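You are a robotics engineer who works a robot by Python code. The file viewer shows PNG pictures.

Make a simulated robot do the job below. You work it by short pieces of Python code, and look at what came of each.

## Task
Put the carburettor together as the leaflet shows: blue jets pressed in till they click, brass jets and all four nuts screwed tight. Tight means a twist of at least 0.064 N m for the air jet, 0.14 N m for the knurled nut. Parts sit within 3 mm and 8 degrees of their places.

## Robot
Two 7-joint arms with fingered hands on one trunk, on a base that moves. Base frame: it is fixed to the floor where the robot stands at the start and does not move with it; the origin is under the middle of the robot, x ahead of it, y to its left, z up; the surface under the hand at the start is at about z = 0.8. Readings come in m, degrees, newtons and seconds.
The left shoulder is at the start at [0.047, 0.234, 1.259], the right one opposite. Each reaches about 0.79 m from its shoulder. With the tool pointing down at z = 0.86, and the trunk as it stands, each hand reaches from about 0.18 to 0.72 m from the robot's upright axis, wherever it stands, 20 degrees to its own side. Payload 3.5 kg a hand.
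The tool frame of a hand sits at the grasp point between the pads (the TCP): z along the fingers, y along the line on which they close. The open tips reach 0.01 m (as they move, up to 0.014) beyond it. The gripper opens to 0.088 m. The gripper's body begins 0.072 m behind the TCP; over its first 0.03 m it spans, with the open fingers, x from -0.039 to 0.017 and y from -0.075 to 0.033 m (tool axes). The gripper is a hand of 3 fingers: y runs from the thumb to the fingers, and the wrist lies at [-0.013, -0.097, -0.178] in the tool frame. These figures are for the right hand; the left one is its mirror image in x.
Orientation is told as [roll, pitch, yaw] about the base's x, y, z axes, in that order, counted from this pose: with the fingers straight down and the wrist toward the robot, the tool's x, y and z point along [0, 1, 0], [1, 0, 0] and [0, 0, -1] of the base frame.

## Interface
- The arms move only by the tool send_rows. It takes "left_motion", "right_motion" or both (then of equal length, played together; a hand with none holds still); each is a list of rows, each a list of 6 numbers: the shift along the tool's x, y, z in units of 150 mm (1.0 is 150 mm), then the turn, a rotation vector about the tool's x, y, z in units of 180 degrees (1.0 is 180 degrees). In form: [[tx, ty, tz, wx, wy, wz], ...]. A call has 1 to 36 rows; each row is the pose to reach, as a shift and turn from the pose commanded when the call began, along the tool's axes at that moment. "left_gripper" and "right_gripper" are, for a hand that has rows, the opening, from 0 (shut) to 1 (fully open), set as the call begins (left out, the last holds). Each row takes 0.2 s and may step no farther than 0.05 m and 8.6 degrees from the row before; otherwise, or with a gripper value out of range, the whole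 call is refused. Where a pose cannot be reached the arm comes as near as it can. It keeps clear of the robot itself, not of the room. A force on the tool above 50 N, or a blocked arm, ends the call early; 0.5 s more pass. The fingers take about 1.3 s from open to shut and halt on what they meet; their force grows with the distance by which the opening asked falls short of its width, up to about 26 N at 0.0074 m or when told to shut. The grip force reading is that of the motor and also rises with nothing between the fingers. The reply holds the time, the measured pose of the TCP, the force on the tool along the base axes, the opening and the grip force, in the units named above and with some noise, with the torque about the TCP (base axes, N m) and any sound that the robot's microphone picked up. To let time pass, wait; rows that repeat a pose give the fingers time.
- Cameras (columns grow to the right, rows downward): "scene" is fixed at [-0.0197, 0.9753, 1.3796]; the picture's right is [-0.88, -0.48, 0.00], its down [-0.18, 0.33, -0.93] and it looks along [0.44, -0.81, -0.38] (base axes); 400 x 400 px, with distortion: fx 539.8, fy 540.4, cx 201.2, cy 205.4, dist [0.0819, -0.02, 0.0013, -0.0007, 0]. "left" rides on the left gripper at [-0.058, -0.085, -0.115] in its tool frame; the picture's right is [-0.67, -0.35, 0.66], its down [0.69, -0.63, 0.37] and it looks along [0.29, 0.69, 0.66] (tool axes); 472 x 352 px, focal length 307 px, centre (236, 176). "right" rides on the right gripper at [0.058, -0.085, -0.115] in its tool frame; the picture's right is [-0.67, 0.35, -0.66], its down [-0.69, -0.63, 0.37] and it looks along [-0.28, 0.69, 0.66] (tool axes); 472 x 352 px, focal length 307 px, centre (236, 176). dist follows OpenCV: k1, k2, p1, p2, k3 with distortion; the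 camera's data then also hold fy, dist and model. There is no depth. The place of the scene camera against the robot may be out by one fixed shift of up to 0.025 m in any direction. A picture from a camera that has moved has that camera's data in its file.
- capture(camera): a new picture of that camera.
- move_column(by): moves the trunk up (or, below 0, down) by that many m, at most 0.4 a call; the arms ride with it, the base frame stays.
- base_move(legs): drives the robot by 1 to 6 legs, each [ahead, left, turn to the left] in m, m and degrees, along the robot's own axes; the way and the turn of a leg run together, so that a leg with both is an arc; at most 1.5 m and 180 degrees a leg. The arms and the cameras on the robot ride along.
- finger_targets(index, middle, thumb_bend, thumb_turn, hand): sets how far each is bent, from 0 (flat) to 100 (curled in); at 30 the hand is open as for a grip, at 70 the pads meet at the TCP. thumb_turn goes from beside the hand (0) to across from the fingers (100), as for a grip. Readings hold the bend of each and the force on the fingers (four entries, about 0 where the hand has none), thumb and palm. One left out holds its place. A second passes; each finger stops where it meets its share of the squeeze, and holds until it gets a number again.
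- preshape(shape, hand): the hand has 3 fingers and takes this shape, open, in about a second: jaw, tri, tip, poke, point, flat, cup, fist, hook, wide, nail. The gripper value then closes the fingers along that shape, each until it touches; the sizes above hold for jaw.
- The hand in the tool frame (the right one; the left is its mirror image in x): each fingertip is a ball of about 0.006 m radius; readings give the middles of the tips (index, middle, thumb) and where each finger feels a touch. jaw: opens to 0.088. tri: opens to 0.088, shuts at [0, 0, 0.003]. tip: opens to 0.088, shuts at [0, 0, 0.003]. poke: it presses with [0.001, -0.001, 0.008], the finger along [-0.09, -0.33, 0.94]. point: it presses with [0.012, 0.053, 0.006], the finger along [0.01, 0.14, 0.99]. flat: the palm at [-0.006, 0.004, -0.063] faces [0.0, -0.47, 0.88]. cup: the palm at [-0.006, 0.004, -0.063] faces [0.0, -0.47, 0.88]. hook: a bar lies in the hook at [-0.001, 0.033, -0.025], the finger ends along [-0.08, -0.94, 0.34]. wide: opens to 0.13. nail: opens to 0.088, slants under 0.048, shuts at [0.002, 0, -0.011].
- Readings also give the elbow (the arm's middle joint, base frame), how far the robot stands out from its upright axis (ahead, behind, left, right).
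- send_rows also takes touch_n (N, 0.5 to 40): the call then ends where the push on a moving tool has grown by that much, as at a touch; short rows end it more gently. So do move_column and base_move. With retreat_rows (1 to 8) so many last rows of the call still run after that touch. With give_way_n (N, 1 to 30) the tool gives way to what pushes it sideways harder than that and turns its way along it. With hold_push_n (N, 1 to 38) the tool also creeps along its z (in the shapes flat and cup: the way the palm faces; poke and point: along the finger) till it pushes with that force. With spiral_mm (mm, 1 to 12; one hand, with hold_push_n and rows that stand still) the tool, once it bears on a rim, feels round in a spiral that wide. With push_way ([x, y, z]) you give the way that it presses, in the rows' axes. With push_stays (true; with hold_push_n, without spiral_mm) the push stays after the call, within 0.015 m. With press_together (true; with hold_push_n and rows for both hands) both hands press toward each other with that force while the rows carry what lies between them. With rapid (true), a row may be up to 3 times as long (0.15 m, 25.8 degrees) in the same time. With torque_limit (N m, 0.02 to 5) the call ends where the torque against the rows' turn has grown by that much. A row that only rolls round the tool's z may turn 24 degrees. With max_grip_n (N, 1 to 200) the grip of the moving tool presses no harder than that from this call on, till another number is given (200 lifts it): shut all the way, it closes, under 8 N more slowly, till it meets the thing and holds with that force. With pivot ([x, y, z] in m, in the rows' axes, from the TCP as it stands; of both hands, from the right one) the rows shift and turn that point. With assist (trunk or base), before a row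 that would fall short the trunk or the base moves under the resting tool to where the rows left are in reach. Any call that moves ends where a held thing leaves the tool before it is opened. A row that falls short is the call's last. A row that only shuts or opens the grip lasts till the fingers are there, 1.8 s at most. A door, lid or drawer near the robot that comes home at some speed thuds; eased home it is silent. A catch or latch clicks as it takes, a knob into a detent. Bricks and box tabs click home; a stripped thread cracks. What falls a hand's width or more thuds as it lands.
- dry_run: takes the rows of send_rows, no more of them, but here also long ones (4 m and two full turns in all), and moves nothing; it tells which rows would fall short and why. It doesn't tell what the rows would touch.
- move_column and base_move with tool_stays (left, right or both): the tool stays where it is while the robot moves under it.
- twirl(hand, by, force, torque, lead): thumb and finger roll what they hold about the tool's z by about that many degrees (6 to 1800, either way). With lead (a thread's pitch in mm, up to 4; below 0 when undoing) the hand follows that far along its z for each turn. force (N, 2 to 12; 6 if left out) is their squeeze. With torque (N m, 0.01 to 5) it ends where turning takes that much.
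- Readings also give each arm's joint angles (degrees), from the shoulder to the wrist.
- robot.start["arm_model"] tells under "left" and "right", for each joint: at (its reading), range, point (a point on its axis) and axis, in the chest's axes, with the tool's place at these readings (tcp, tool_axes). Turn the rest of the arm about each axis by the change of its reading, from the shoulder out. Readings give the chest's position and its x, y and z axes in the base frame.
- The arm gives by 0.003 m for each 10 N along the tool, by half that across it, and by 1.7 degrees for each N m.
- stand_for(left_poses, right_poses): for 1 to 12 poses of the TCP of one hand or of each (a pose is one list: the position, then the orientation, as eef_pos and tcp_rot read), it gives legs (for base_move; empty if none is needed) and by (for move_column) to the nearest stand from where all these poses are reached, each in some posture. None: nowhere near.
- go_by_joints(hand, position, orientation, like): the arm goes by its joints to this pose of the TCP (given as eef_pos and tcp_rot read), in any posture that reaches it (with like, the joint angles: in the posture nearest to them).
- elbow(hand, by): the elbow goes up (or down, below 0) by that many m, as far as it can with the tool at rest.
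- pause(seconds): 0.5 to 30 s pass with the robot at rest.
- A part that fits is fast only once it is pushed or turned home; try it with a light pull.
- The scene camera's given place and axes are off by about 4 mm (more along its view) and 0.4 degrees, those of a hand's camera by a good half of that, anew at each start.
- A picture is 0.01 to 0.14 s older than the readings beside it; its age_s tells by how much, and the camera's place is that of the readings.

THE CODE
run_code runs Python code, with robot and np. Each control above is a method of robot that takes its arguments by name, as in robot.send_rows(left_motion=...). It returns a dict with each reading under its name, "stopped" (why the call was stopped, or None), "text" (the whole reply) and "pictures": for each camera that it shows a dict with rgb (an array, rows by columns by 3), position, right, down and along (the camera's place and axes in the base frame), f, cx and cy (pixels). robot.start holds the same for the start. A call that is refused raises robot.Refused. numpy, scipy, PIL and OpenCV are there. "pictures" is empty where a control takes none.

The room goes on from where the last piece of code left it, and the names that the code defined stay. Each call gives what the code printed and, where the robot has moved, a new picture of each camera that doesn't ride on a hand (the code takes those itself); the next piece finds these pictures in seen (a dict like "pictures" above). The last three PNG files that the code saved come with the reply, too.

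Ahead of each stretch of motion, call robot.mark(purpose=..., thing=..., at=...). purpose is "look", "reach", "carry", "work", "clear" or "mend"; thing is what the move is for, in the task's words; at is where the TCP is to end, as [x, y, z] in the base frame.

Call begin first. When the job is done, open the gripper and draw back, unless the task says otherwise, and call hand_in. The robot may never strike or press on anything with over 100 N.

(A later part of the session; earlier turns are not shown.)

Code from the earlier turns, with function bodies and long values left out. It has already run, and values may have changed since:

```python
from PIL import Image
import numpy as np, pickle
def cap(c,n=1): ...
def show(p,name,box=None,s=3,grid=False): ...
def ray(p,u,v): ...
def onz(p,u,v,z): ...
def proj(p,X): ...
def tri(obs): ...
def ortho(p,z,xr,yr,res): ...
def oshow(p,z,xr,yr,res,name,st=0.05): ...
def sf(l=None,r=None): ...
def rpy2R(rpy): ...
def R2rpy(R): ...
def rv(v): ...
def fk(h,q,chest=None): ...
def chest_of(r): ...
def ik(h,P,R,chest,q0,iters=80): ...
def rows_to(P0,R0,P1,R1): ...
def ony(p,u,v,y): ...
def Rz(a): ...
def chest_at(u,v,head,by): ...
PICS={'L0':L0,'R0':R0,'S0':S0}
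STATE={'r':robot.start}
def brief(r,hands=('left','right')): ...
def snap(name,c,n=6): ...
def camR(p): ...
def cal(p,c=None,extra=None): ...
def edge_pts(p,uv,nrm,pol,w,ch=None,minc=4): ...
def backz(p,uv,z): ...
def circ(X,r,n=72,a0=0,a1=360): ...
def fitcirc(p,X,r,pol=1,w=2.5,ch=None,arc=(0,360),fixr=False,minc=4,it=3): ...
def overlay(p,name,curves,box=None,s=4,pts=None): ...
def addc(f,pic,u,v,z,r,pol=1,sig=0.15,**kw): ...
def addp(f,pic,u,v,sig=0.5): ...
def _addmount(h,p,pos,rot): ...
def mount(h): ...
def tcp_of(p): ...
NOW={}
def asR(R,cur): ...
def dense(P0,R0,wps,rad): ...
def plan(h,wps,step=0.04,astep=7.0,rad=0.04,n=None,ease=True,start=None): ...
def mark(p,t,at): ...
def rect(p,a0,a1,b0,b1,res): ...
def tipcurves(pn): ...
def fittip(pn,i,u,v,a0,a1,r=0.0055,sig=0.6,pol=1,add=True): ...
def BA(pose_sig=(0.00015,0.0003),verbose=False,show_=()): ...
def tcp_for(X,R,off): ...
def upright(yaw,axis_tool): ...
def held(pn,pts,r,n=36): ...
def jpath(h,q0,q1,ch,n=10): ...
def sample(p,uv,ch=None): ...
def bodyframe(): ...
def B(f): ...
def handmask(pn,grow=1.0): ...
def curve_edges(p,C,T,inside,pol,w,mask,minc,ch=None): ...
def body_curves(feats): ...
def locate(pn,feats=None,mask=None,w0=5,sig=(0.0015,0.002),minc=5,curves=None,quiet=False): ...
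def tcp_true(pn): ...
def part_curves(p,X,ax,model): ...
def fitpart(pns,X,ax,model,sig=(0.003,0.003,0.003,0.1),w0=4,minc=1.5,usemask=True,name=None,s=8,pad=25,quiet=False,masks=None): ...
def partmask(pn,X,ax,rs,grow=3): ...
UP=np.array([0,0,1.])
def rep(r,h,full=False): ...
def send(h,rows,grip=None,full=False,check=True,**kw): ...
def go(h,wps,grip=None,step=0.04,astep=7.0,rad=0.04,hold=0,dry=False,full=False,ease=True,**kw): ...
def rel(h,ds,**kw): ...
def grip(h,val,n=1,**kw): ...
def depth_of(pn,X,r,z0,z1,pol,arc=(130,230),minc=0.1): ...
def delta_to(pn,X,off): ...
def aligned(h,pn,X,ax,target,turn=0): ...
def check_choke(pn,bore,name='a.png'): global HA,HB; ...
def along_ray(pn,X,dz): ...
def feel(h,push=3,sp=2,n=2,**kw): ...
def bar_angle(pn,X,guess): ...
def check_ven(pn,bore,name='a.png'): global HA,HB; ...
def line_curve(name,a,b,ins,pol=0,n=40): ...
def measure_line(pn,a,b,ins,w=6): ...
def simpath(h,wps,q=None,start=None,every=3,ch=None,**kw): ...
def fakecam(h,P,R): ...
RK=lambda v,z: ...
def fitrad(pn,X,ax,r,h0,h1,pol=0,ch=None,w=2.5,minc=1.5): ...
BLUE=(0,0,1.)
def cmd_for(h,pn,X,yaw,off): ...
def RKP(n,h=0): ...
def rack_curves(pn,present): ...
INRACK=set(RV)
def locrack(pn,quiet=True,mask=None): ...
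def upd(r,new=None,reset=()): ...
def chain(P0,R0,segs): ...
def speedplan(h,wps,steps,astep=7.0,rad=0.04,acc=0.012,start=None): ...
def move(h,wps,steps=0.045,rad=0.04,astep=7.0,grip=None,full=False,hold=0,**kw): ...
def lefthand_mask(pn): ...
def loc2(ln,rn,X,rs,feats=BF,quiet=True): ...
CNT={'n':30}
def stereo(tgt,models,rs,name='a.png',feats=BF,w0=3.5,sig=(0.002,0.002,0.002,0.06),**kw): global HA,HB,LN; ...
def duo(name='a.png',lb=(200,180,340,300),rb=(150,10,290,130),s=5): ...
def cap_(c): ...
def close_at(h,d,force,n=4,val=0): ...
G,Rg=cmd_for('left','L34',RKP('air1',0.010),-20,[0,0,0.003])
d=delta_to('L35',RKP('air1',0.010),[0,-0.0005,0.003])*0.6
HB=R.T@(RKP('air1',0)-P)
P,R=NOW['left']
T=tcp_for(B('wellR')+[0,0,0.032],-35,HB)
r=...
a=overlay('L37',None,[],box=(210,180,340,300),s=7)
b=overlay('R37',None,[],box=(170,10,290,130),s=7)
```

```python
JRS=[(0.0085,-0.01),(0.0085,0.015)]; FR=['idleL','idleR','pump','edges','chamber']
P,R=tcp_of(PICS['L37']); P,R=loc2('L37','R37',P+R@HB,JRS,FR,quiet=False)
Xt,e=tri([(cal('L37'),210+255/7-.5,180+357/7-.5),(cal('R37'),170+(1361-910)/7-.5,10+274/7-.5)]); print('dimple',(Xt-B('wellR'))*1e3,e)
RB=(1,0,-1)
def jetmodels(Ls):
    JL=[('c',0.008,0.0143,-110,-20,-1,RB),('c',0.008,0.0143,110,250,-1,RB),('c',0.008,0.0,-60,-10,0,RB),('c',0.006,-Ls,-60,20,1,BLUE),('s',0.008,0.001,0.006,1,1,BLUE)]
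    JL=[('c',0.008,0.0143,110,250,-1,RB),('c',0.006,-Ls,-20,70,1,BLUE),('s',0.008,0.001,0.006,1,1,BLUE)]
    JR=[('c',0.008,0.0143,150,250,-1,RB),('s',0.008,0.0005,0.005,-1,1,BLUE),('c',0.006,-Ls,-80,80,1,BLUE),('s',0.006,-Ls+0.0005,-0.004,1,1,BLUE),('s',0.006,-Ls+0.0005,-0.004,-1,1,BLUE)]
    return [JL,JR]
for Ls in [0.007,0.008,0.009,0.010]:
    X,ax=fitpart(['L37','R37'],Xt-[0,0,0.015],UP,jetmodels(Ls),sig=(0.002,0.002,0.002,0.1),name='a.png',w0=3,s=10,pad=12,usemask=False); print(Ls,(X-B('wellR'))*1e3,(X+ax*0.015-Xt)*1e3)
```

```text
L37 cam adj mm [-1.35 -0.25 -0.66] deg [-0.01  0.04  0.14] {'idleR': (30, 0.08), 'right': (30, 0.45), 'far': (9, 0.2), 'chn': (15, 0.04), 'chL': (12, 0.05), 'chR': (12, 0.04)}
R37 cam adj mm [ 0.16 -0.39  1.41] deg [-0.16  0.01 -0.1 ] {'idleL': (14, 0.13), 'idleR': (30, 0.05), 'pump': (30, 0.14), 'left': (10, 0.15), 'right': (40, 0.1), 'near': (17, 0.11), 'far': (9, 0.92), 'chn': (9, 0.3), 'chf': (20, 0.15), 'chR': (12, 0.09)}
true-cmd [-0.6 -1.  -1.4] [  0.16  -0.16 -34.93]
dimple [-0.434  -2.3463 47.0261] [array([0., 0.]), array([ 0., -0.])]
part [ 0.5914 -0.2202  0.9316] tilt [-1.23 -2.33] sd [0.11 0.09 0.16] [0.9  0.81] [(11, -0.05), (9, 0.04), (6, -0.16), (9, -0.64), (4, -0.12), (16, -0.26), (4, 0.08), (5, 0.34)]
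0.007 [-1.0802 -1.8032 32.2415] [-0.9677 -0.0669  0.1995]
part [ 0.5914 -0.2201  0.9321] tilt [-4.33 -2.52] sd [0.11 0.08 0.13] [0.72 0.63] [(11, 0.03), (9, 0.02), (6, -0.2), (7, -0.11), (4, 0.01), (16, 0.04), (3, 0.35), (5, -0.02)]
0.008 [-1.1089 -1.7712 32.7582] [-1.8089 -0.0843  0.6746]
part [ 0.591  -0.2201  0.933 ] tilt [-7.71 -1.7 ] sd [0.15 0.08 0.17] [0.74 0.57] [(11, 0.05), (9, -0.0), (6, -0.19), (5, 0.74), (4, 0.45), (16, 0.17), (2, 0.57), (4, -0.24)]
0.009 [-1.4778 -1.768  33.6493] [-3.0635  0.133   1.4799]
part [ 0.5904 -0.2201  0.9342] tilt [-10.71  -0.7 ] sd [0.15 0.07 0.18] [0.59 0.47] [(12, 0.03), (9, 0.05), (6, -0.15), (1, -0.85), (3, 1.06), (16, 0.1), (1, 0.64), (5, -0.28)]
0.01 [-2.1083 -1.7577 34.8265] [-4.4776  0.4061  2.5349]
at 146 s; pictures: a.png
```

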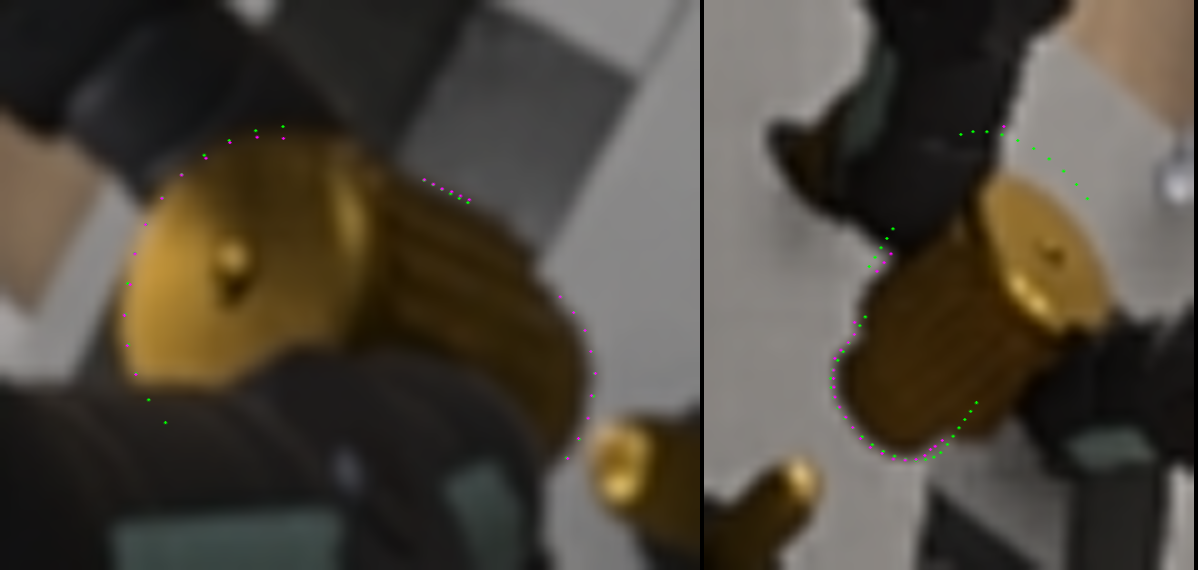

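```python
SH=[[('c',0.006,0,-20,70,1,BLUE)],[('c',0.006,0,-80,80,1,BLUE),('s',0.006,0.0003,0.003,1,1,BLUE),('s',0.006,0.0003,0.003,-1,1,BLUE)]]
Xb,_=fitpart(['L37','R37'],Xt-[0,0,0.022],UP,SH,sig=(0.002,0.002,0.002,0.02),w0=3,usemask=False,name='b.png'); ax=Xt-Xb; print(np.linalg.norm(ax)); ax/=np.linalg.norm(ax); print((Xb-B('wellR'))*1e3,np.degrees(ax[:2]))
cs=[c[0] for c in part_curves(cal('R37'),Xb,ax,[('c',0.006,0,0,360,1),('c',0.008,0.007,0,360,1),('c',0.0075,0.022,0,360,1)])]
a=overlay('L37',None,cs,box=(225,205,310,275),s=10); b=overlay('R37',None,cs,box=(190,25,260,95),s=10); Image.fromarray(np.hstack([a,b])).save('a.png')
```

```text
part [ 0.5919 -0.2198  0.9239] tilt [-0.11 -0.34] sd [0.14 0.14 0.22] [1.1  1.11] [(9, 0.04), (16, 0.02), (5, 0.37), (5, 0.05)]
0.02253323462656337
[-0.5913 -1.4223 24.5124] [ 0.3999 -2.3497]
at 146 s; pictures: b.png, a.png
```

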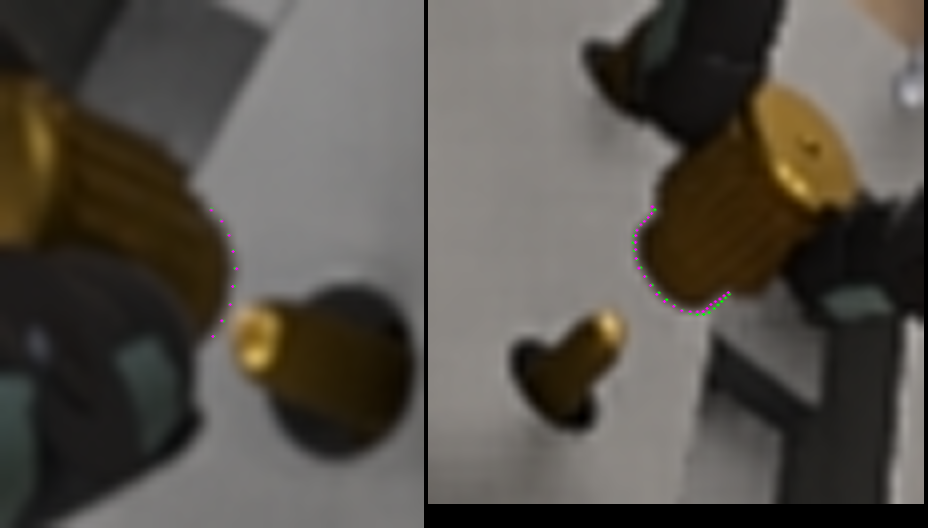

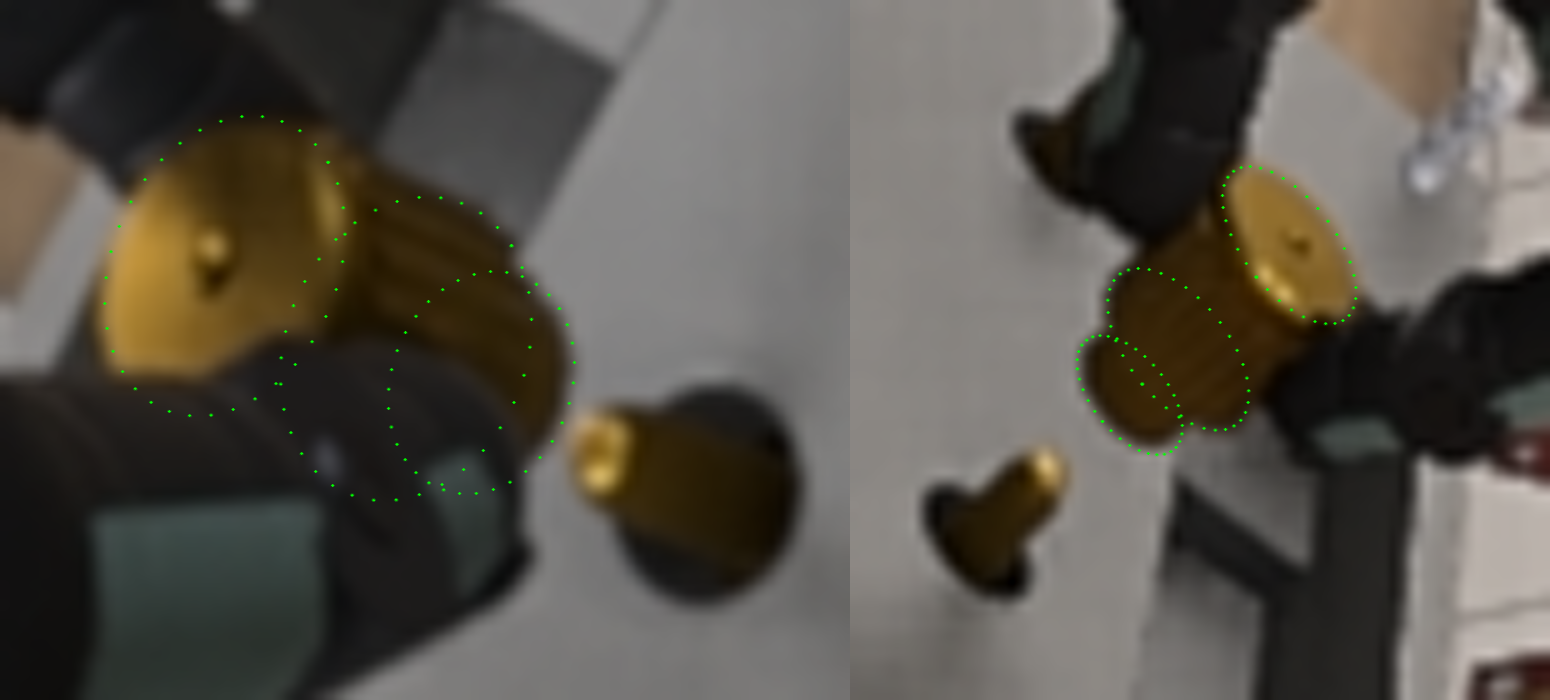

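```python
HB=R.T@(Xb-P); HA=R.T@ax; print(HB)
P1,R1=aligned('left','L37',Xb+ax*0.003,None,B('wellR')+[-0.0001,0,0.003+0.017])
mark('carry','brass air jet',P1-[0,0,0.021])
r=move('left',[(P1,R1),(P1-[0,0,0.0245],R1)],steps=[0.005,0.004],rad=0.001,touch_n=3,full=True)
def duo2(name='a.png',lb=(225,205,320,285),rb=(180,40,260,120),s=8): duo(name,lb,rb,s)
duo2()
P,R=loc2('tmpleft','tmpright',B('wellR'),[(0.0085,0),(0.0085,0.022)],FR); print('shank end',(P+R@HB-B('wellR'))*1e3)
```

```text
[-0.0002 -0.001   0.0194]
t 148.5 stop stopped in row 9 (left hand): the force on the tool changed by as much as was asked; the commanded pose now lies on the row's line, as far along as the tool got | left cmd [ 0.5939 -0.2183  0.9168] rpy [ -0.   -0.2 -35. ] meas-cmd [0. 0. 0.] F [0.9, -1.8, 0.6] M [-0.02, -0.03, -0.02] open 0.0103 gf 8.8 ff [9.5, 0.0, 0.0, 0.1, 7.9, 0.1]
   q [ 79.  40. -67. 115.  73. -94.  96.] elbow [0.5426, 0.1348, 1.0843] tips [[-0.0004, 0.0103, 0.0037], [0.007, -0.0015, -0.049], [-0.0011, -0.0119, 0.0018]] bend [65.0, 100.0, 64.0, 100.0]
   > left_touch: [[-0.0005, 0.0064, 0.0029], -, [-0.0008, -0.0079, 0.0017]]
   > stopped in row 9 (left hand): the force on the tool changed by as much as was asked; the commanded pose now lies on the row's line, as far along as the tool got
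true-cmd [-0.9  0.3  0.2] [  0.05  -0.14 -34.88]
shank end [-0.2776  0.6532 -1.8124]
at 148 s; pictures: scene, a.png
```

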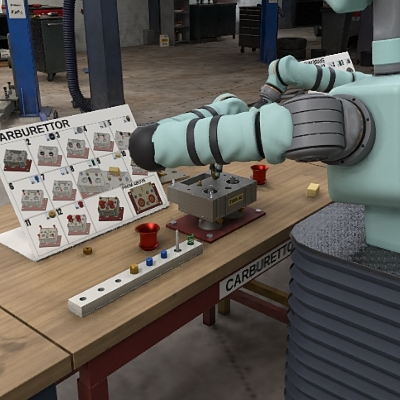

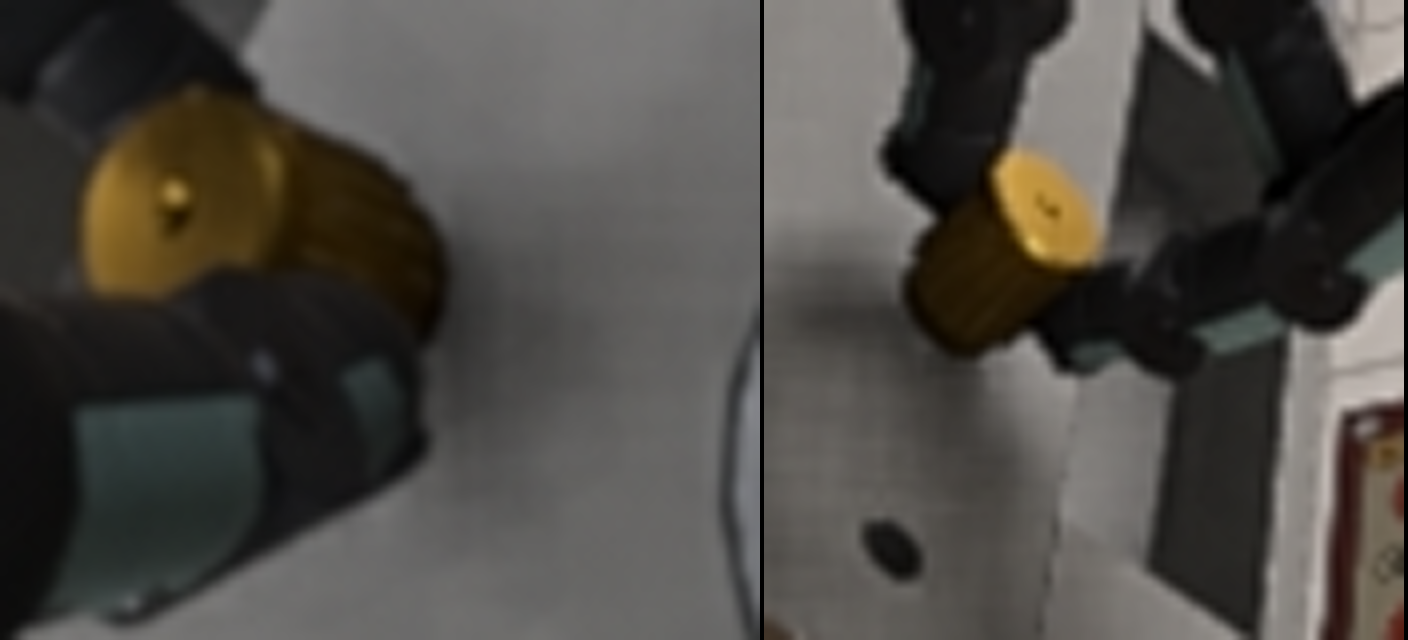

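```python
def dimple(l,r):
    X,e=tri([(cal('tmpleft'),*l),(cal('tmpright'),*r)]); return X,e
X0,e=dimple((225+177/8-.5,205+208/8-.5),(180+(1050-764)/8-.5,40+208/8-.5)); print('dimple',(X0-B('wellR'))*1e3,e)
mark('work','brass air jet',NOW['left'][0]-[0,0,0.005])
r=upd(robot.twirl(hand='left',by=720,force=7,torque=0.085,lead=1.5),reset=['left']); rep(r,'left',True); print([l for l in r['text'].split('\n') if l.startswith('left')and l.split(':')[0] not in robot.start])
duo2()
```

```text
dimple [-0.3769 -0.3545 20.6986] [array([-0.2, -0.1]), array([-0.1,  0. ])]
t 194.2 stop None | left cmd [ 0.5937 -0.2182  0.9135] rpy [  0.   -0.2 -34.9] meas-cmd [0. 0. 0.] F [-0.1, -0.6, 1.6] M [0.03, 0.0, 0.03] open 0.0178 gf 0.1 ff [0.0, 0.1, 0.1, 0.1, 0.0, 0.0]
   q [ 78.  40. -68. 115.  72. -93.  96.] elbow [0.5398, 0.1381, 1.0827] tips [[0.0001, 0.015, 0.0034], [0.0072, -0.0024, -0.0424], [-0.0002, -0.0166, 0.0017]] bend [61.0, 96.0, 60.0, 100.0]
   > fingers rolled: 721.0
   > strokes: 23
[]
at 194 s; pictures: scene, a.png
```

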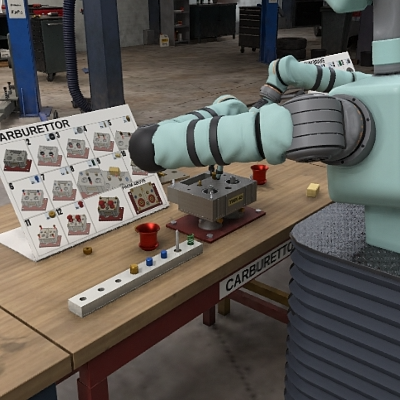

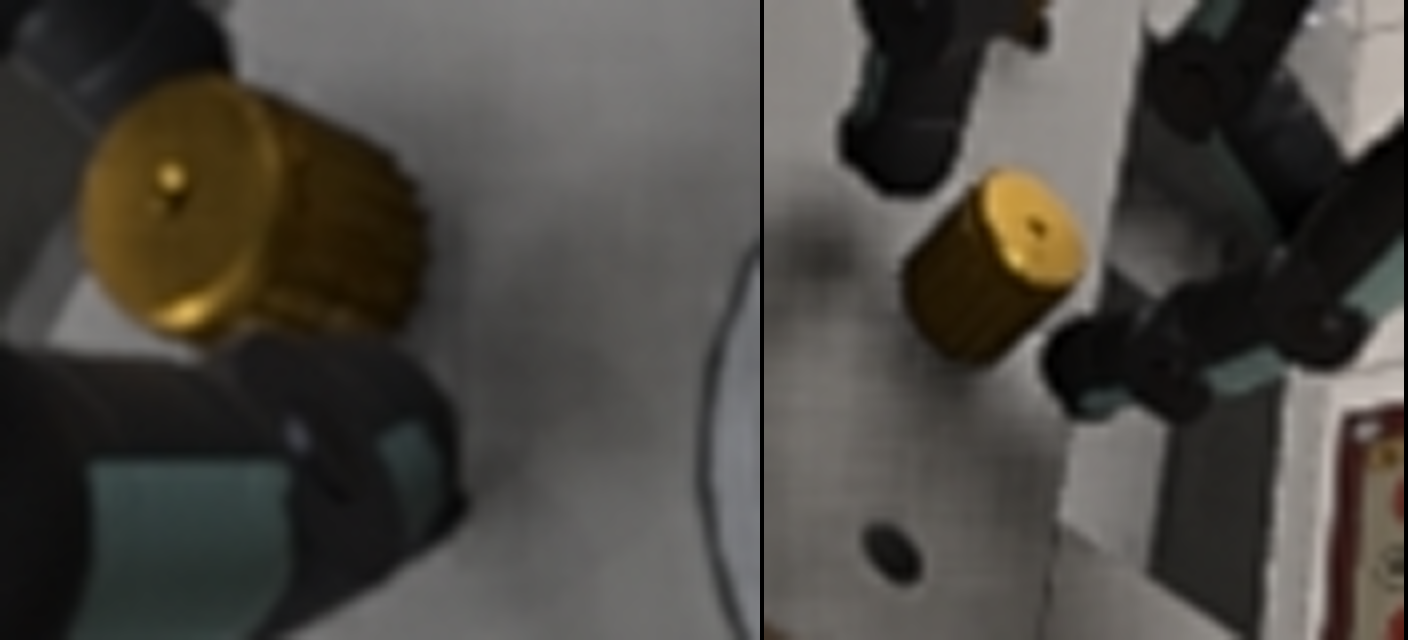

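```python
P,R=loc2('tmpleft','tmpright',B('wellR'),[(0.0085,0),(0.0085,0.022)],FR)
X1,e=dimple((225+171/8-.5,205+194/8-.5),(180+(1038-764)/8-.5,40+228/8-.5)); print('dimple',(X1-B('wellR'))*1e3,e,'TCP over top',(P-B('wellR'))*1e3)
```

```text
true-cmd [-0.5  1.   0.1] [  0.09  -0.16 -34.84]
dimple [ 0.097  -0.1622 17.8086] [array([-0.1, -0. ]), array([-0.1,  0. ])] TCP over top [ 0.6654  1.1414 14.2298]
at 194 s; pictures: none, as the robot has not moved
```

```python
mark('work','brass air jet',NOW['left'][0]-[0,0,0.0025])
r=upd(robot.twirl(hand='left',by=900,force=7,torque=0.085,lead=1.1),reset=['left']); rep(r,'left',True)
duo2()
```

```text
t 249.9 stop the twist at the wrist rose to the torque asked for | left cmd [ 0.5911 -0.2204  0.9106] rpy [  0.1  -0.3 -70.2] meas-cmd [0. 0. 0.] F [-0.2, 0.1, 1.0] M [0.0, 0.04, 0.01] open 0.0205 gf 0.1 ff [0.5, 0.1, 0.1, 0.0, 0.6, 0.1]
   q [ 77.  45. -66. 109.  83. -66.  42.] elbow [0.5349, 0.1634, 1.0905] tips [[-0.0007, 0.0136, 0.0027], [0.007, -0.0019, -0.0493], [-0.0023, -0.0169, 0.0023]] bend [62.0, 100.0, 60.0, 100.0]
   > left_mean force: [-0.76, -0.22, 1.36]
   > left_touch: [[-0.0022, 0.0152, 0.0092], -, [-0.0041, -0.0189, 0.0104]]
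   > fingers rolled: 610.0
   > strokes: 18
   > stopped: the twist at the wrist rose to the torque asked for
at 250 s; pictures: scene, a.png
```

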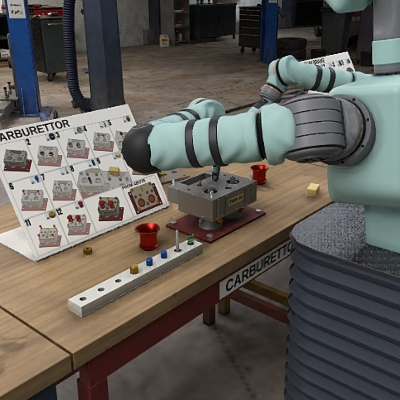

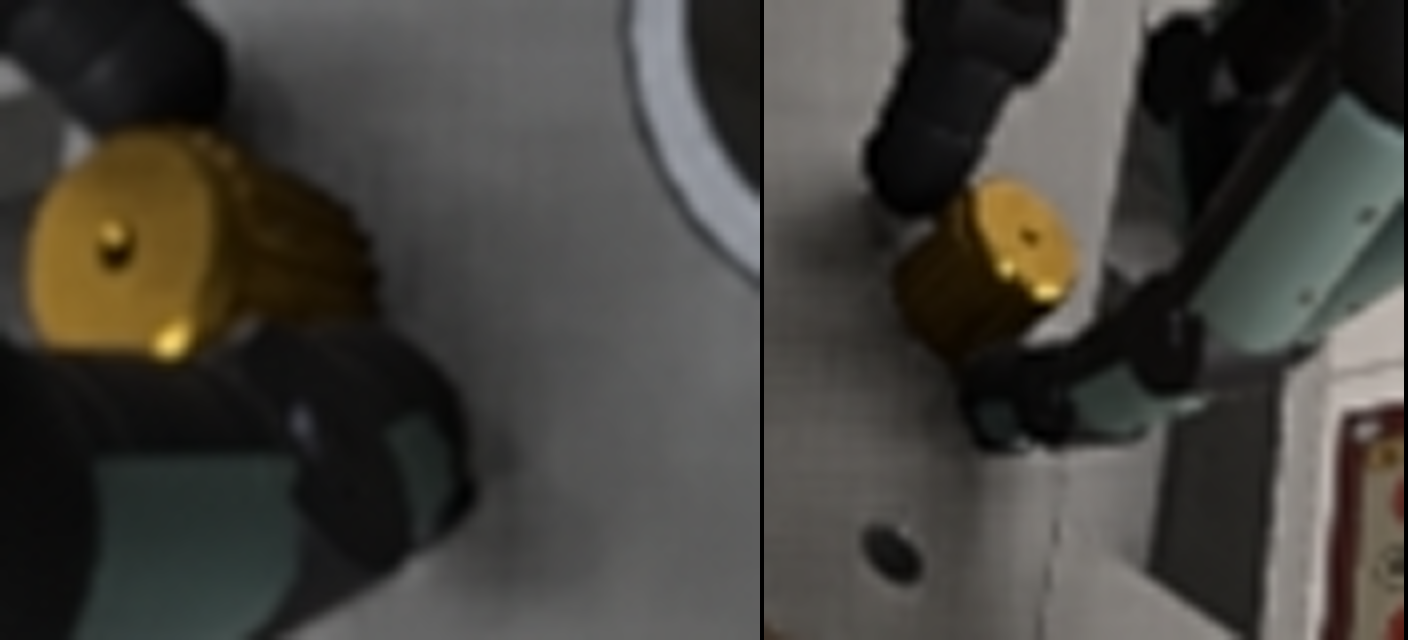

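```python
P,R=loc2('tmpleft','tmpright',B('wellR'),[(0.0085,0),(0.0085,0.022)],FR,quiet=False)
X1,e=dimple((225+116/8-.5,205+250/8-.5),(180+(1031-764)/8-.5,40+237/8-.5)); print('dimple',(X1-B('wellR'))*1e3,e,'TCP over top',(P-B('wellR'))*1e3, 'jet in tool',R.T@(B('wellR')-P))
print(STATE['r']['text'])
X1,e=tri([(cal('L4'),361,121.5),(cal('L5'),357.3,94.6),(cal('L34'),281.8,247.5),(cal('L35'),190+352/6-.5,160+433/6-.5)]); print('dimple over the rack',(X1-RKP('air1'))*1e3,e)
```

```text
tmpleft cam adj mm [-0.15 -0.11 -0.89] deg [0.06 0.06 0.1 ] {'idleR': (30, 0.06), 'pump': (30, 0.16), 'right': (30, 0.35), 'near': (7, 1.31), 'chn': (6, 0.12), 'chf': (5, 0.09)}
tmpright cam adj mm [ 0.26 -0.69  1.14] deg [-0.11 -0.02 -0.04] {'idleR': (30, 0.1), 'pump': (30, 0.16), 'left': (8, 0.19), 'right': (40, 0.17), 'near': (17, 0.08), 'far': (11, 0.92), 'chn': (7, 0.1), 'chf': (15, 0.19), 'chR': (11, 0.17)}
true-cmd [-0.4 -0.4 -0.4] [  0.02  -0.21 -70.1 ]
dimple [ 0.2588 -0.1388 16.3217] [array([-0.2,  0. ]), array([-0.1,  0. ])] TCP over top [-1.7862 -2.4208 10.8233] jet in tool [ 0.0025 -0.0017  0.0108]
time: 249.9
left_eef_pos: [0.5914, -0.2198, 0.9099]
left_tcp_rot: [0.1, -0.3, -70.1]
left_contact_force: [-0.2, 0.1, 1.0]
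left_mean force: [-0.76, -0.22, 1.36]
left_moment: [0.0, 0.04, 0.01]
left_opening: 0.0205
left_gripper_force: 0.1
left_shape: tip
left_bend: [62.0, 100.0, 60.0, 100.0]
left_finger forces: [0.5, 0.1, 0.1, 0.0, 0.6, 0.1]
left_fingertips: [[-0.0007, 0.0136, 0.0027], [0.007, -0.0019, -0.0493], [-0.0023, -0.0169, 0.0023]]
left_touch: [[-0.0022, 0.0152, 0.0092], -, [-0.0041, -0.0189, 0.0104]]
left_joint angles: [77.1, 45.4, -66.5, 109.3, 83.2, -66.2, 41.9]
left_elbow: [0.5349, 0.1634, 1.0905]
right_eef_pos: [0.556, -0.3885, 0.964]
right_tcp_rot: [0.4, -0.1, 57.6]
right_contact_force: [0.1, -0.8, 0.2]
right_mean force: [0.05, 0.09, 0.11]
right_moment: [-0.02, 0.03, -0.01]
right_opening: 0.0549
right_gripper_force: 0.1
right_shape: jaw
right_bend: [45.0, 46.0, 45.0, 99.0]
right_finger forces: [0.0, 0.1, 0.0, 0.0, 0.0, 0.1]
right_fingertips: [[0.0057, 0.0325, 0.0037], [-0.0102, 0.0334, 0.0026], [-0.0002, -0.034, 0.0026]]
right_joint angles: [57.8, 66.6, -37.7, 111.6, 116.6, -79.2, 4.8]
right_elbow: [0.2796, -0.6379, 1.0859]
trunk travel left (down, up): [-0.214, 0.24]
robot x, y, heading: [0.1268, -0.1248, -11.4]
stands out: [0.513, 0.253, 0.423, 0.546]
chest position: [0.1444, -0.1304, 1.1362]
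chest axes: [[0.9675, -0.1988, -0.1561], [0.2013, 0.9795, 0.0006], [0.1528, -0.032, 0.9877]]
fingers rolled: 610.0
strokes: 18
stopped: the twist at the wrist rose to the torque asked for
dimple over the rack [-0.2089 -0.055  15.9373] [array([ 0.1, -0.4]), array([-0.6,  0.1]), array([-0.5,  0.3]), array([ 0.9, -0. ])]
at 250 s; pictures: none, as the robot has not moved
```

```python
def wrist_turn(h,deg,rate,limit,off=(0,0),pre=1):
    """turn about the tool's z through the tool point off"""
    rows=[]; c=np.array([off[0],off[1],0.])
    for a in list(np.zeros(pre))+list(np.arange(rate,deg+1e-6,rate)):
        t=c-Rz(a)@c; rows.append([t[0]/0.15,t[1]/0.15,0.,0.,0.,a/180])
    rows=[[float(x) for x in w] for w in rows]; y0=R2rpy(NOW[h][1])[2]
    r=send(h,rows,None,True,torque_limit=limit); print('turned',round(y0-R2rpy(NOW[h][1])[2],1)); return r
d=delta_to('tmpleft',B('wellR')+[0,0,0.0105],[0,-0.0008,0.003]); print(d)
mark('work','brass air jet',NOW['left'][0]+d)
r=move('left',[(NOW['left'][0]+d,NOW['left'][1])],steps=0.004)
r=grip('left',0,3,max_grip_n=16)
r=wrist_turn('left',30,1.5,0.085,(0,-0.0008))
duo2()
```

```text
[0.0021 0.0017 0.0027]
t 250.8 stop None | left cmd [ 0.5931 -0.2189  0.9133] rpy [  0.1  -0.3 -70.2] meas-cmd [-0.2 -0.7  0.3] F [0.6, 0.3, -0.3] M [-0.01, -0.01, 0.01] open 0.0213 gf 0.2 ff [0.0, 0.0, 0.0, 0.0, 0.0, 0.1]
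   !! off command by [-0.0054 -0.0011 -0.0003]
t 252.5 stop None | left cmd [ 0.5931 -0.2189  0.9133] rpy [  0.1  -0.3 -70.2] meas-cmd [-5.4 -1.1 -0.3] F [-18.5, -6.6, -0.3] M [-0.03, 0.07, -0.1] open 0.0095 gf 16.2 ff [27.5, 0.1, 0.0, 0.0, 14.3, 0.1]
   q [ 77.  46. -66. 109.  84. -66.  41.] elbow [0.5341, 0.1631, 1.0899] tips [[-0.0024, 0.0068, 0.0014], [0.0072, -0.0031, -0.0471], [0.0026, -0.0104, 0.0019]] bend [70.0, 99.0, 64.0, 100.0]
   > left_mean force: [-3.11, 0.15, 0.2]
   > left_touch: [[0.0002, 0.0053, 0.004], -, [0.0034, -0.0078, 0.0019]]
t 258.0 stop stopped in row 16 (left hand): the torque grew by the amount asked; the commanded pose is now the measured one | left cmd [ 0.5853 -0.2189  0.912 ] rpy [ -0.2  -0.3 -91.6] meas-cmd [0. 0. 0.] F [-9.5, 2.3, -0.1] M [-0.02, 0.03, 0.01] open 0.0105 gf 16.7 ff [13.3, 0.0, 0.1, 0.1, 11.5, 0.0]
   q [ 76.  44. -64. 102. 103. -65.   7.] elbow [0.5351, 0.1598, 1.0822] tips [[-0.0015, 0.0055, 0.0017], [0.0072, -0.0023, -0.0486], [0.0016, -0.0111, 0.0023]] bend [71.0, 100.0, 64.0, 100.0]
   > left_touch: [[0.0018, 0.0039, 0.0055], -, [0.0016, -0.0065, 0.0021]]
   > stopped in row 16 (left hand): the torque grew by the amount asked; the commanded pose is now the measured one
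turned 21.4
at 258 s; pictures: scene, a.png
```

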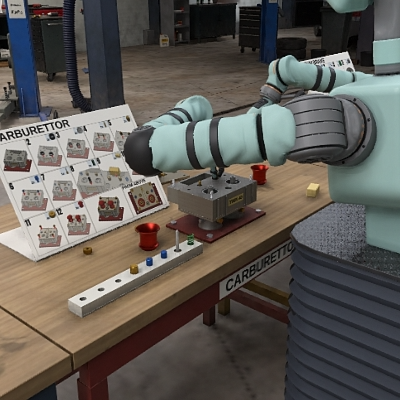

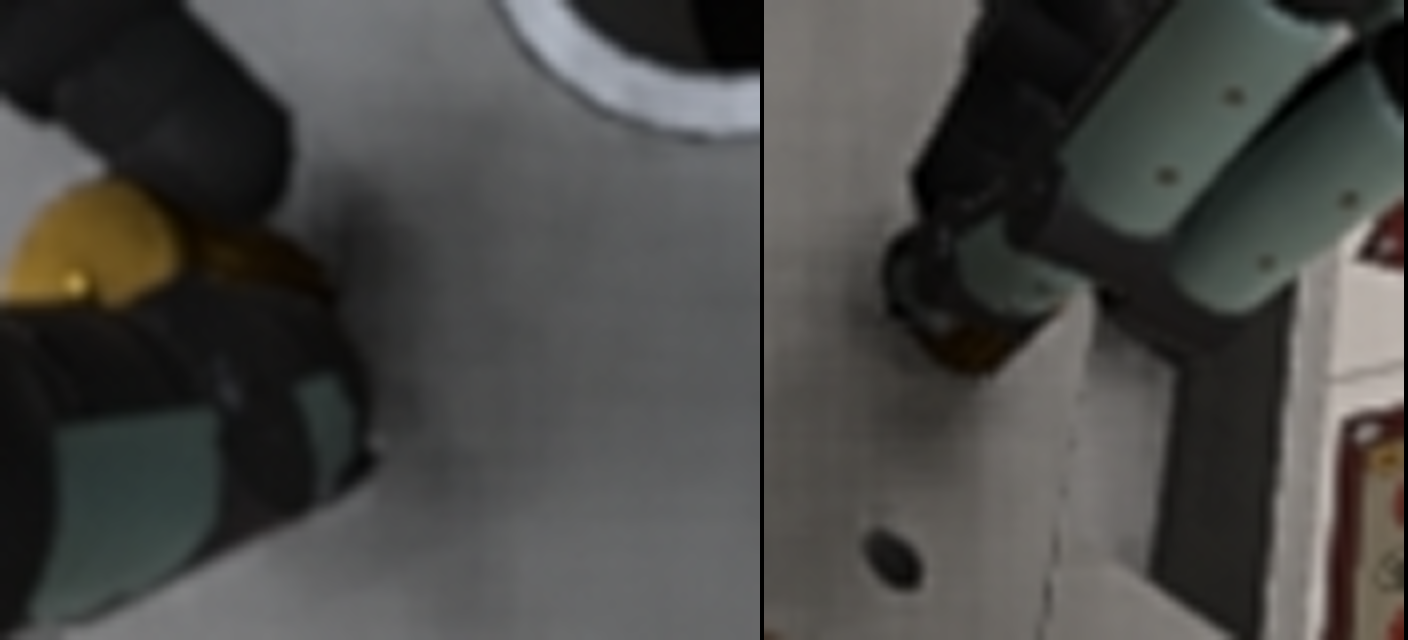

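```python
mark('mend','brass air jet',B('wellR')+[0,0,0.0135])
r=grip('left',0.38)
P,R=NOW['left']; G=tcp_for(B('wellR')+[0,0,0.0105],-20,[0.0012,0,0.003])
r=move('left',[(P+[0,0,0.018],R),(G+[0,0,0.024],-20)],steps=0.03,rad=0.008,astep=8)
r=upd(robot.preshape(shape='jaw',hand='left')); rep(r,'left')
r=grip('left',0.36)
r=move('left',[(G,-20)],steps=0.012)
duo2(lb=(215,195,330,285))
P,R=loc2('tmpleft','tmpright',B('wellR'),[(0.0085,0),(0.0085,0.022)],FR); print('jet in tool',R.T@(B('wellR')+[0,0,0.0105]-P))
```

```text
t 260.6 stop None | left cmd [ 0.5853 -0.2189  0.912 ] rpy [ -0.2  -0.3 -91.6] meas-cmd [-2.6 -0.9 -1. ] F [0.3, -0.1, 1.2] M [-0.02, 0.0, -0.01] open 0.0329 gf 0.2 ff [0.0, 0.1, 0.0, 0.0, 0.1, 0.0]
   q [ 76.  44. -64. 103. 102. -65.   8.] elbow [0.5351, 0.1598, 1.0822] tips [[0.0, 0.0235, 0.0024], [0.0072, -0.0025, -0.0413], [0.0002, -0.0235, 0.0031]] bend [54.0, 94.0, 55.0, 100.0]
   > left_mean force: [-0.81, -0.5, 0.23]
t 264.1 stop None | left cmd [ 0.5927 -0.2199  0.9371] rpy [ -0.   -0.1 -19.9] meas-cmd [ 2.4 -1.4  1. ] F [-0.6, 0.6, -0.2] M [-0.01, 0.03, 0.01] open 0.0329 gf 0.0 ff [0.1, 0.0, 0.1, 0.0, 0.0, 0.2]
t 265.0 stop None | left cmd [ 0.5927 -0.2199  0.9371] rpy [ -0.   -0.1 -19.9] meas-cmd [ 2.4 -1.4  1. ] F [-0.1, 0.4, -0.1] M [-0.01, 0.03, -0.01] open 0.08 gf 0.0 ff [0.0, 0.1, 0.0, 0.1, 0.1, 0.0]
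t 266.9 stop None | left cmd [ 0.5927 -0.2199  0.9371] rpy [ -0.   -0.1 -19.9] meas-cmd [ 2.4 -1.2  0.9] F [-0.6, -0.1, 0.8] M [0.01, 0.0, 0.03] open 0.0316 gf 0.0 ff [0.0, 0.1, 0.0, 0.1, 0.0, 0.0]
   q [  90.   39.  -76.  114.   80. -101.  120.] elbow [0.5488, 0.1093, 1.1395] tips [[-0.0051, 0.0218, 0.0044], [0.009, 0.0229, 0.0029], [-0.0003, -0.0232, 0.0029]] bend [56.0, 55.0, 55.0, 100.0]
   > left_mean force: [0.04, -0.03, 0.02]
t 268.0 stop None | left cmd [ 0.5927 -0.2196  0.913 ] rpy [ -0.   -0.1 -20. ] meas-cmd [ 2.9 -0.3  0.5] F [-0.1, -0.4, -0.5] M [-0.02, 0.02, 0.0] open 0.0316 gf 0.0 ff [0.0, 0.0, 0.0, 0.1, 0.1, 0.0]
true-cmd [ 2.  -0.4  0.6] [ -0.14  -0.25 -19.79]
jet in tool [ 0.0008 -0.0026  0.0037]
at 268 s; pictures: scene, a.png
```

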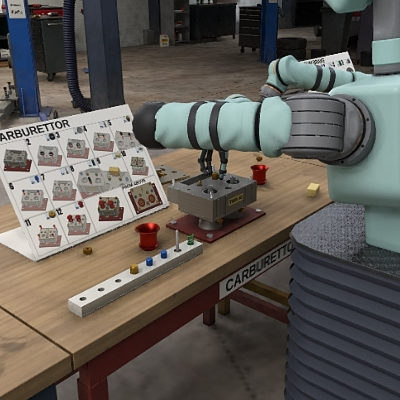

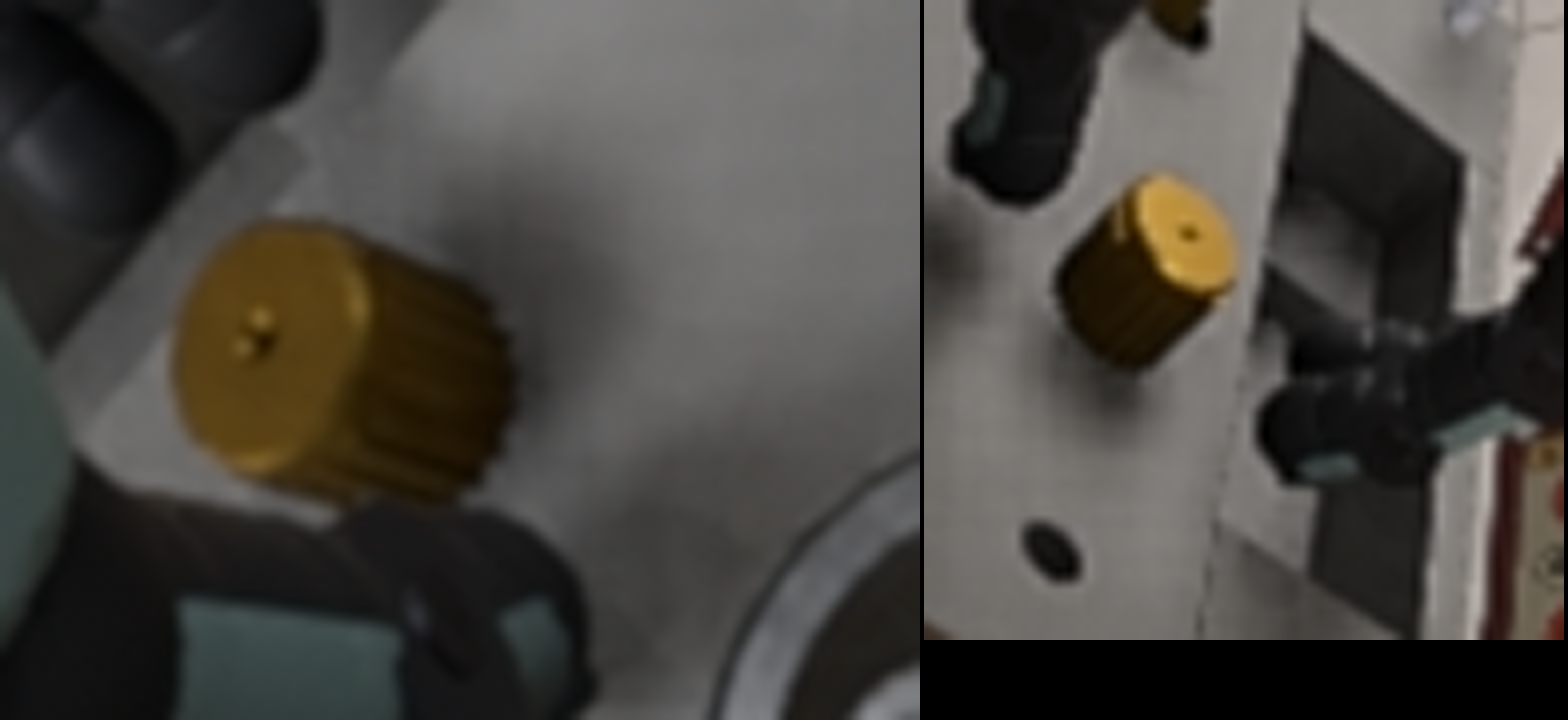

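```python
d=delta_to('tmpleft',B('wellR')+[0,0,0.0105],[0.0012,-0.0003,0.0032]); print(d)
mark('work','brass air jet',NOW['left'][0]+d)
r=close_at('left',d,14,7)
duo2(lb=(215,195,330,285))
P,R=loc2('tmpleft','tmpright',B('wellR'),[(0.0085,0),(0.0085,0.022)],FR); print('jet in tool',R.T@(B('wellR')+[0,0,0.0105]-P))
```

```text
[-0.0023  0.0004 -0.0005]
   !! off command by [ 0.0038 -0.0019 -0.0003]
t 269.8 stop None | left cmd [ 0.5904 -0.2192  0.9124] rpy [ -0.   -0.1 -20. ] meas-cmd [ 3.8 -1.9 -0.3] F [-2.2, -1.1, 0.4] M [0.02, -0.02, 0.01] open 0.0048 gf 11.0 ff [7.0, 2.7, 0.0, 0.1, 10.5, 0.0]
   q [  87.   38.  -77.  114.   76. -100.  120.] elbow [0.5494, 0.1112, 1.119] tips [[-0.0055, 0.007, 0.0038], [0.0103, 0.0086, 0.0031], [0.0003, -0.013, 0.0031]] bend [68.0, 68.0, 66.0, 100.0]
   > left_mean force: [-0.12, -0.61, 0.17]
   > left_touch: [[-0.0033, 0.0039, 0.0035], [0.0077, 0.0052, 0.004], [-0.0006, -0.0096, 0.003]]
true-cmd [ 1.9 -1.6  0.2] [ -0.13  -0.21 -19.79]
jet in tool [ 0.0023 -0.0007  0.0028]
at 270 s; pictures: scene, a.png
```

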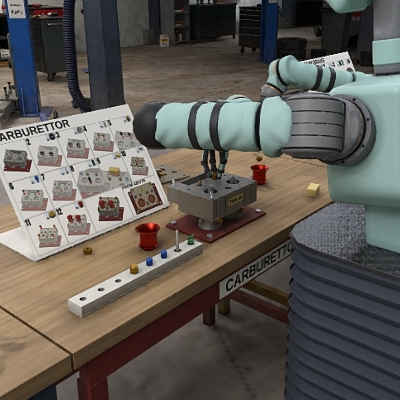

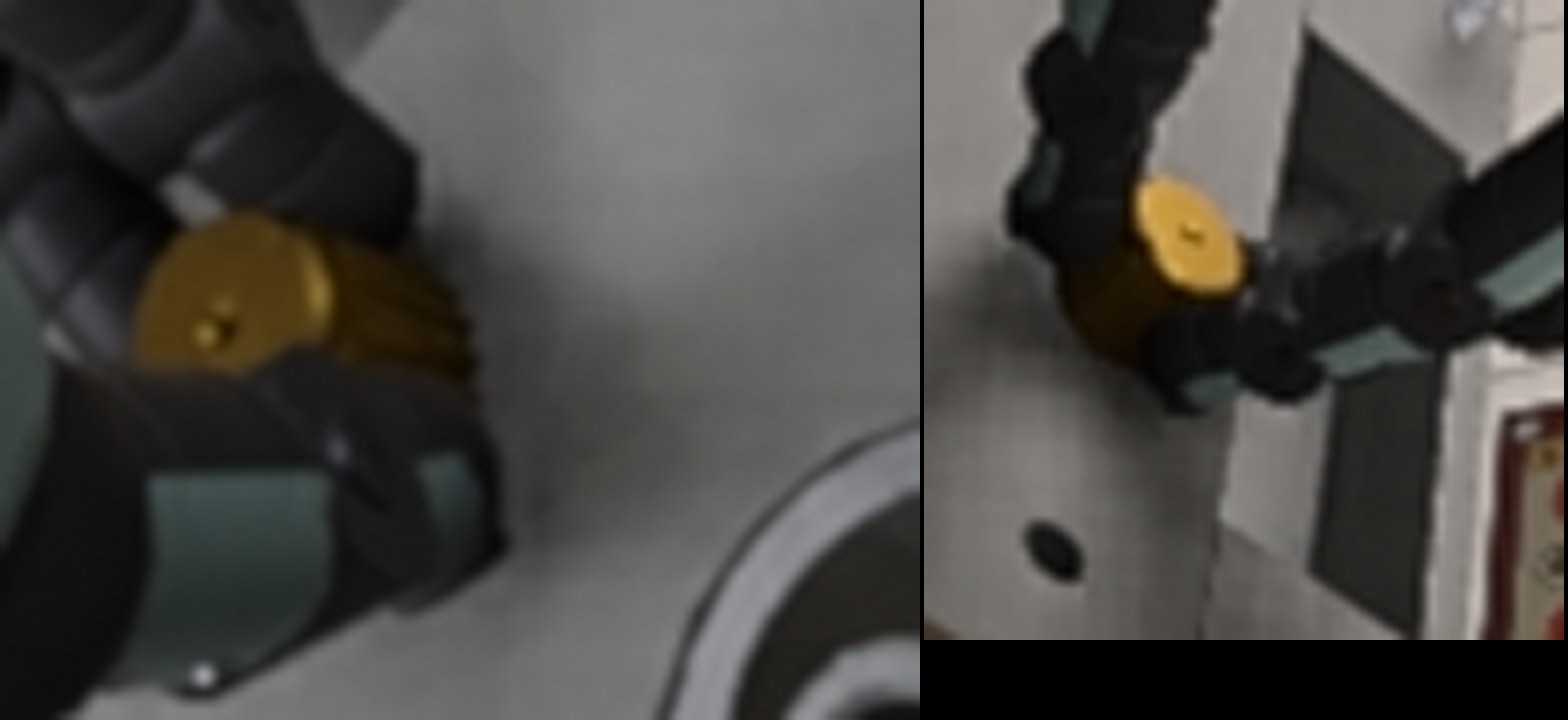

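```python
def twist(h,axis_pt,n=6):
    """mean clockwise twist that the hand puts on a screw about the upright line through axis_pt (tool frame)"""
    out=[]; rs=[STATE['r']]
    for i in range(n): rs.append(robot.send_rows(**{h+'_motion':[[0.]*6]}))
    for r in rs:
        F=np.array(r[h+'_contact_force']); M=np.array(r[h+'_moment']); c=NOW[h][1]@np.r_[axis_pt,0]
        out.append((M-np.cross(c,F))[2])
    STATE['r']=rs[-1]; print('twist',np.round(out,3),'mean',round(np.mean(out),3),'t',rs[-1]['time'],'F',np.mean([r[h+'_contact_force'] for r in rs],0)); return np.mean(out)
r=wrist_turn('left',50,2,0.085,(0.0023,-0.0007))
tw=twist('left',(0.0023,-0.0007))
duo2(lb=(215,195,330,285))
```

```text
t 277.9 stop None | left cmd [ 0.5886 -0.2182  0.9124] rpy [  0.   -0.1 -70. ] meas-cmd [-0.9 -0.9 -0.4] F [-7.4, -1.5, -0.8] M [-0.01, -0.01, 0.04] open 0.0047 gf 14.1 ff [11.2, 11.6, 0.0, 0.0, 13.3, 0.0]
   q [ 80.  47. -70. 110.  84. -62.  42.] elbow [0.5352, 0.1645, 1.1064] tips [[-0.0059, 0.003, 0.0028], [0.0098, 0.0096, 0.0037], [-0.004, -0.0084, 0.0024]] bend [71.0, 66.0, 67.0, 100.0]
   > left_touch: [[-0.0029, 0.0029, 0.0027], [0.008, 0.007, 0.0028], [-0.0013, -0.0054, 0.0006]]
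turned 50.0
twist [0.032 0.052 0.042 0.071 0.052 0.064 0.102] mean 0.059 t 279.8 F [-8.     -1.9286  0.3571]
at 280 s; pictures: scene, a.png
```

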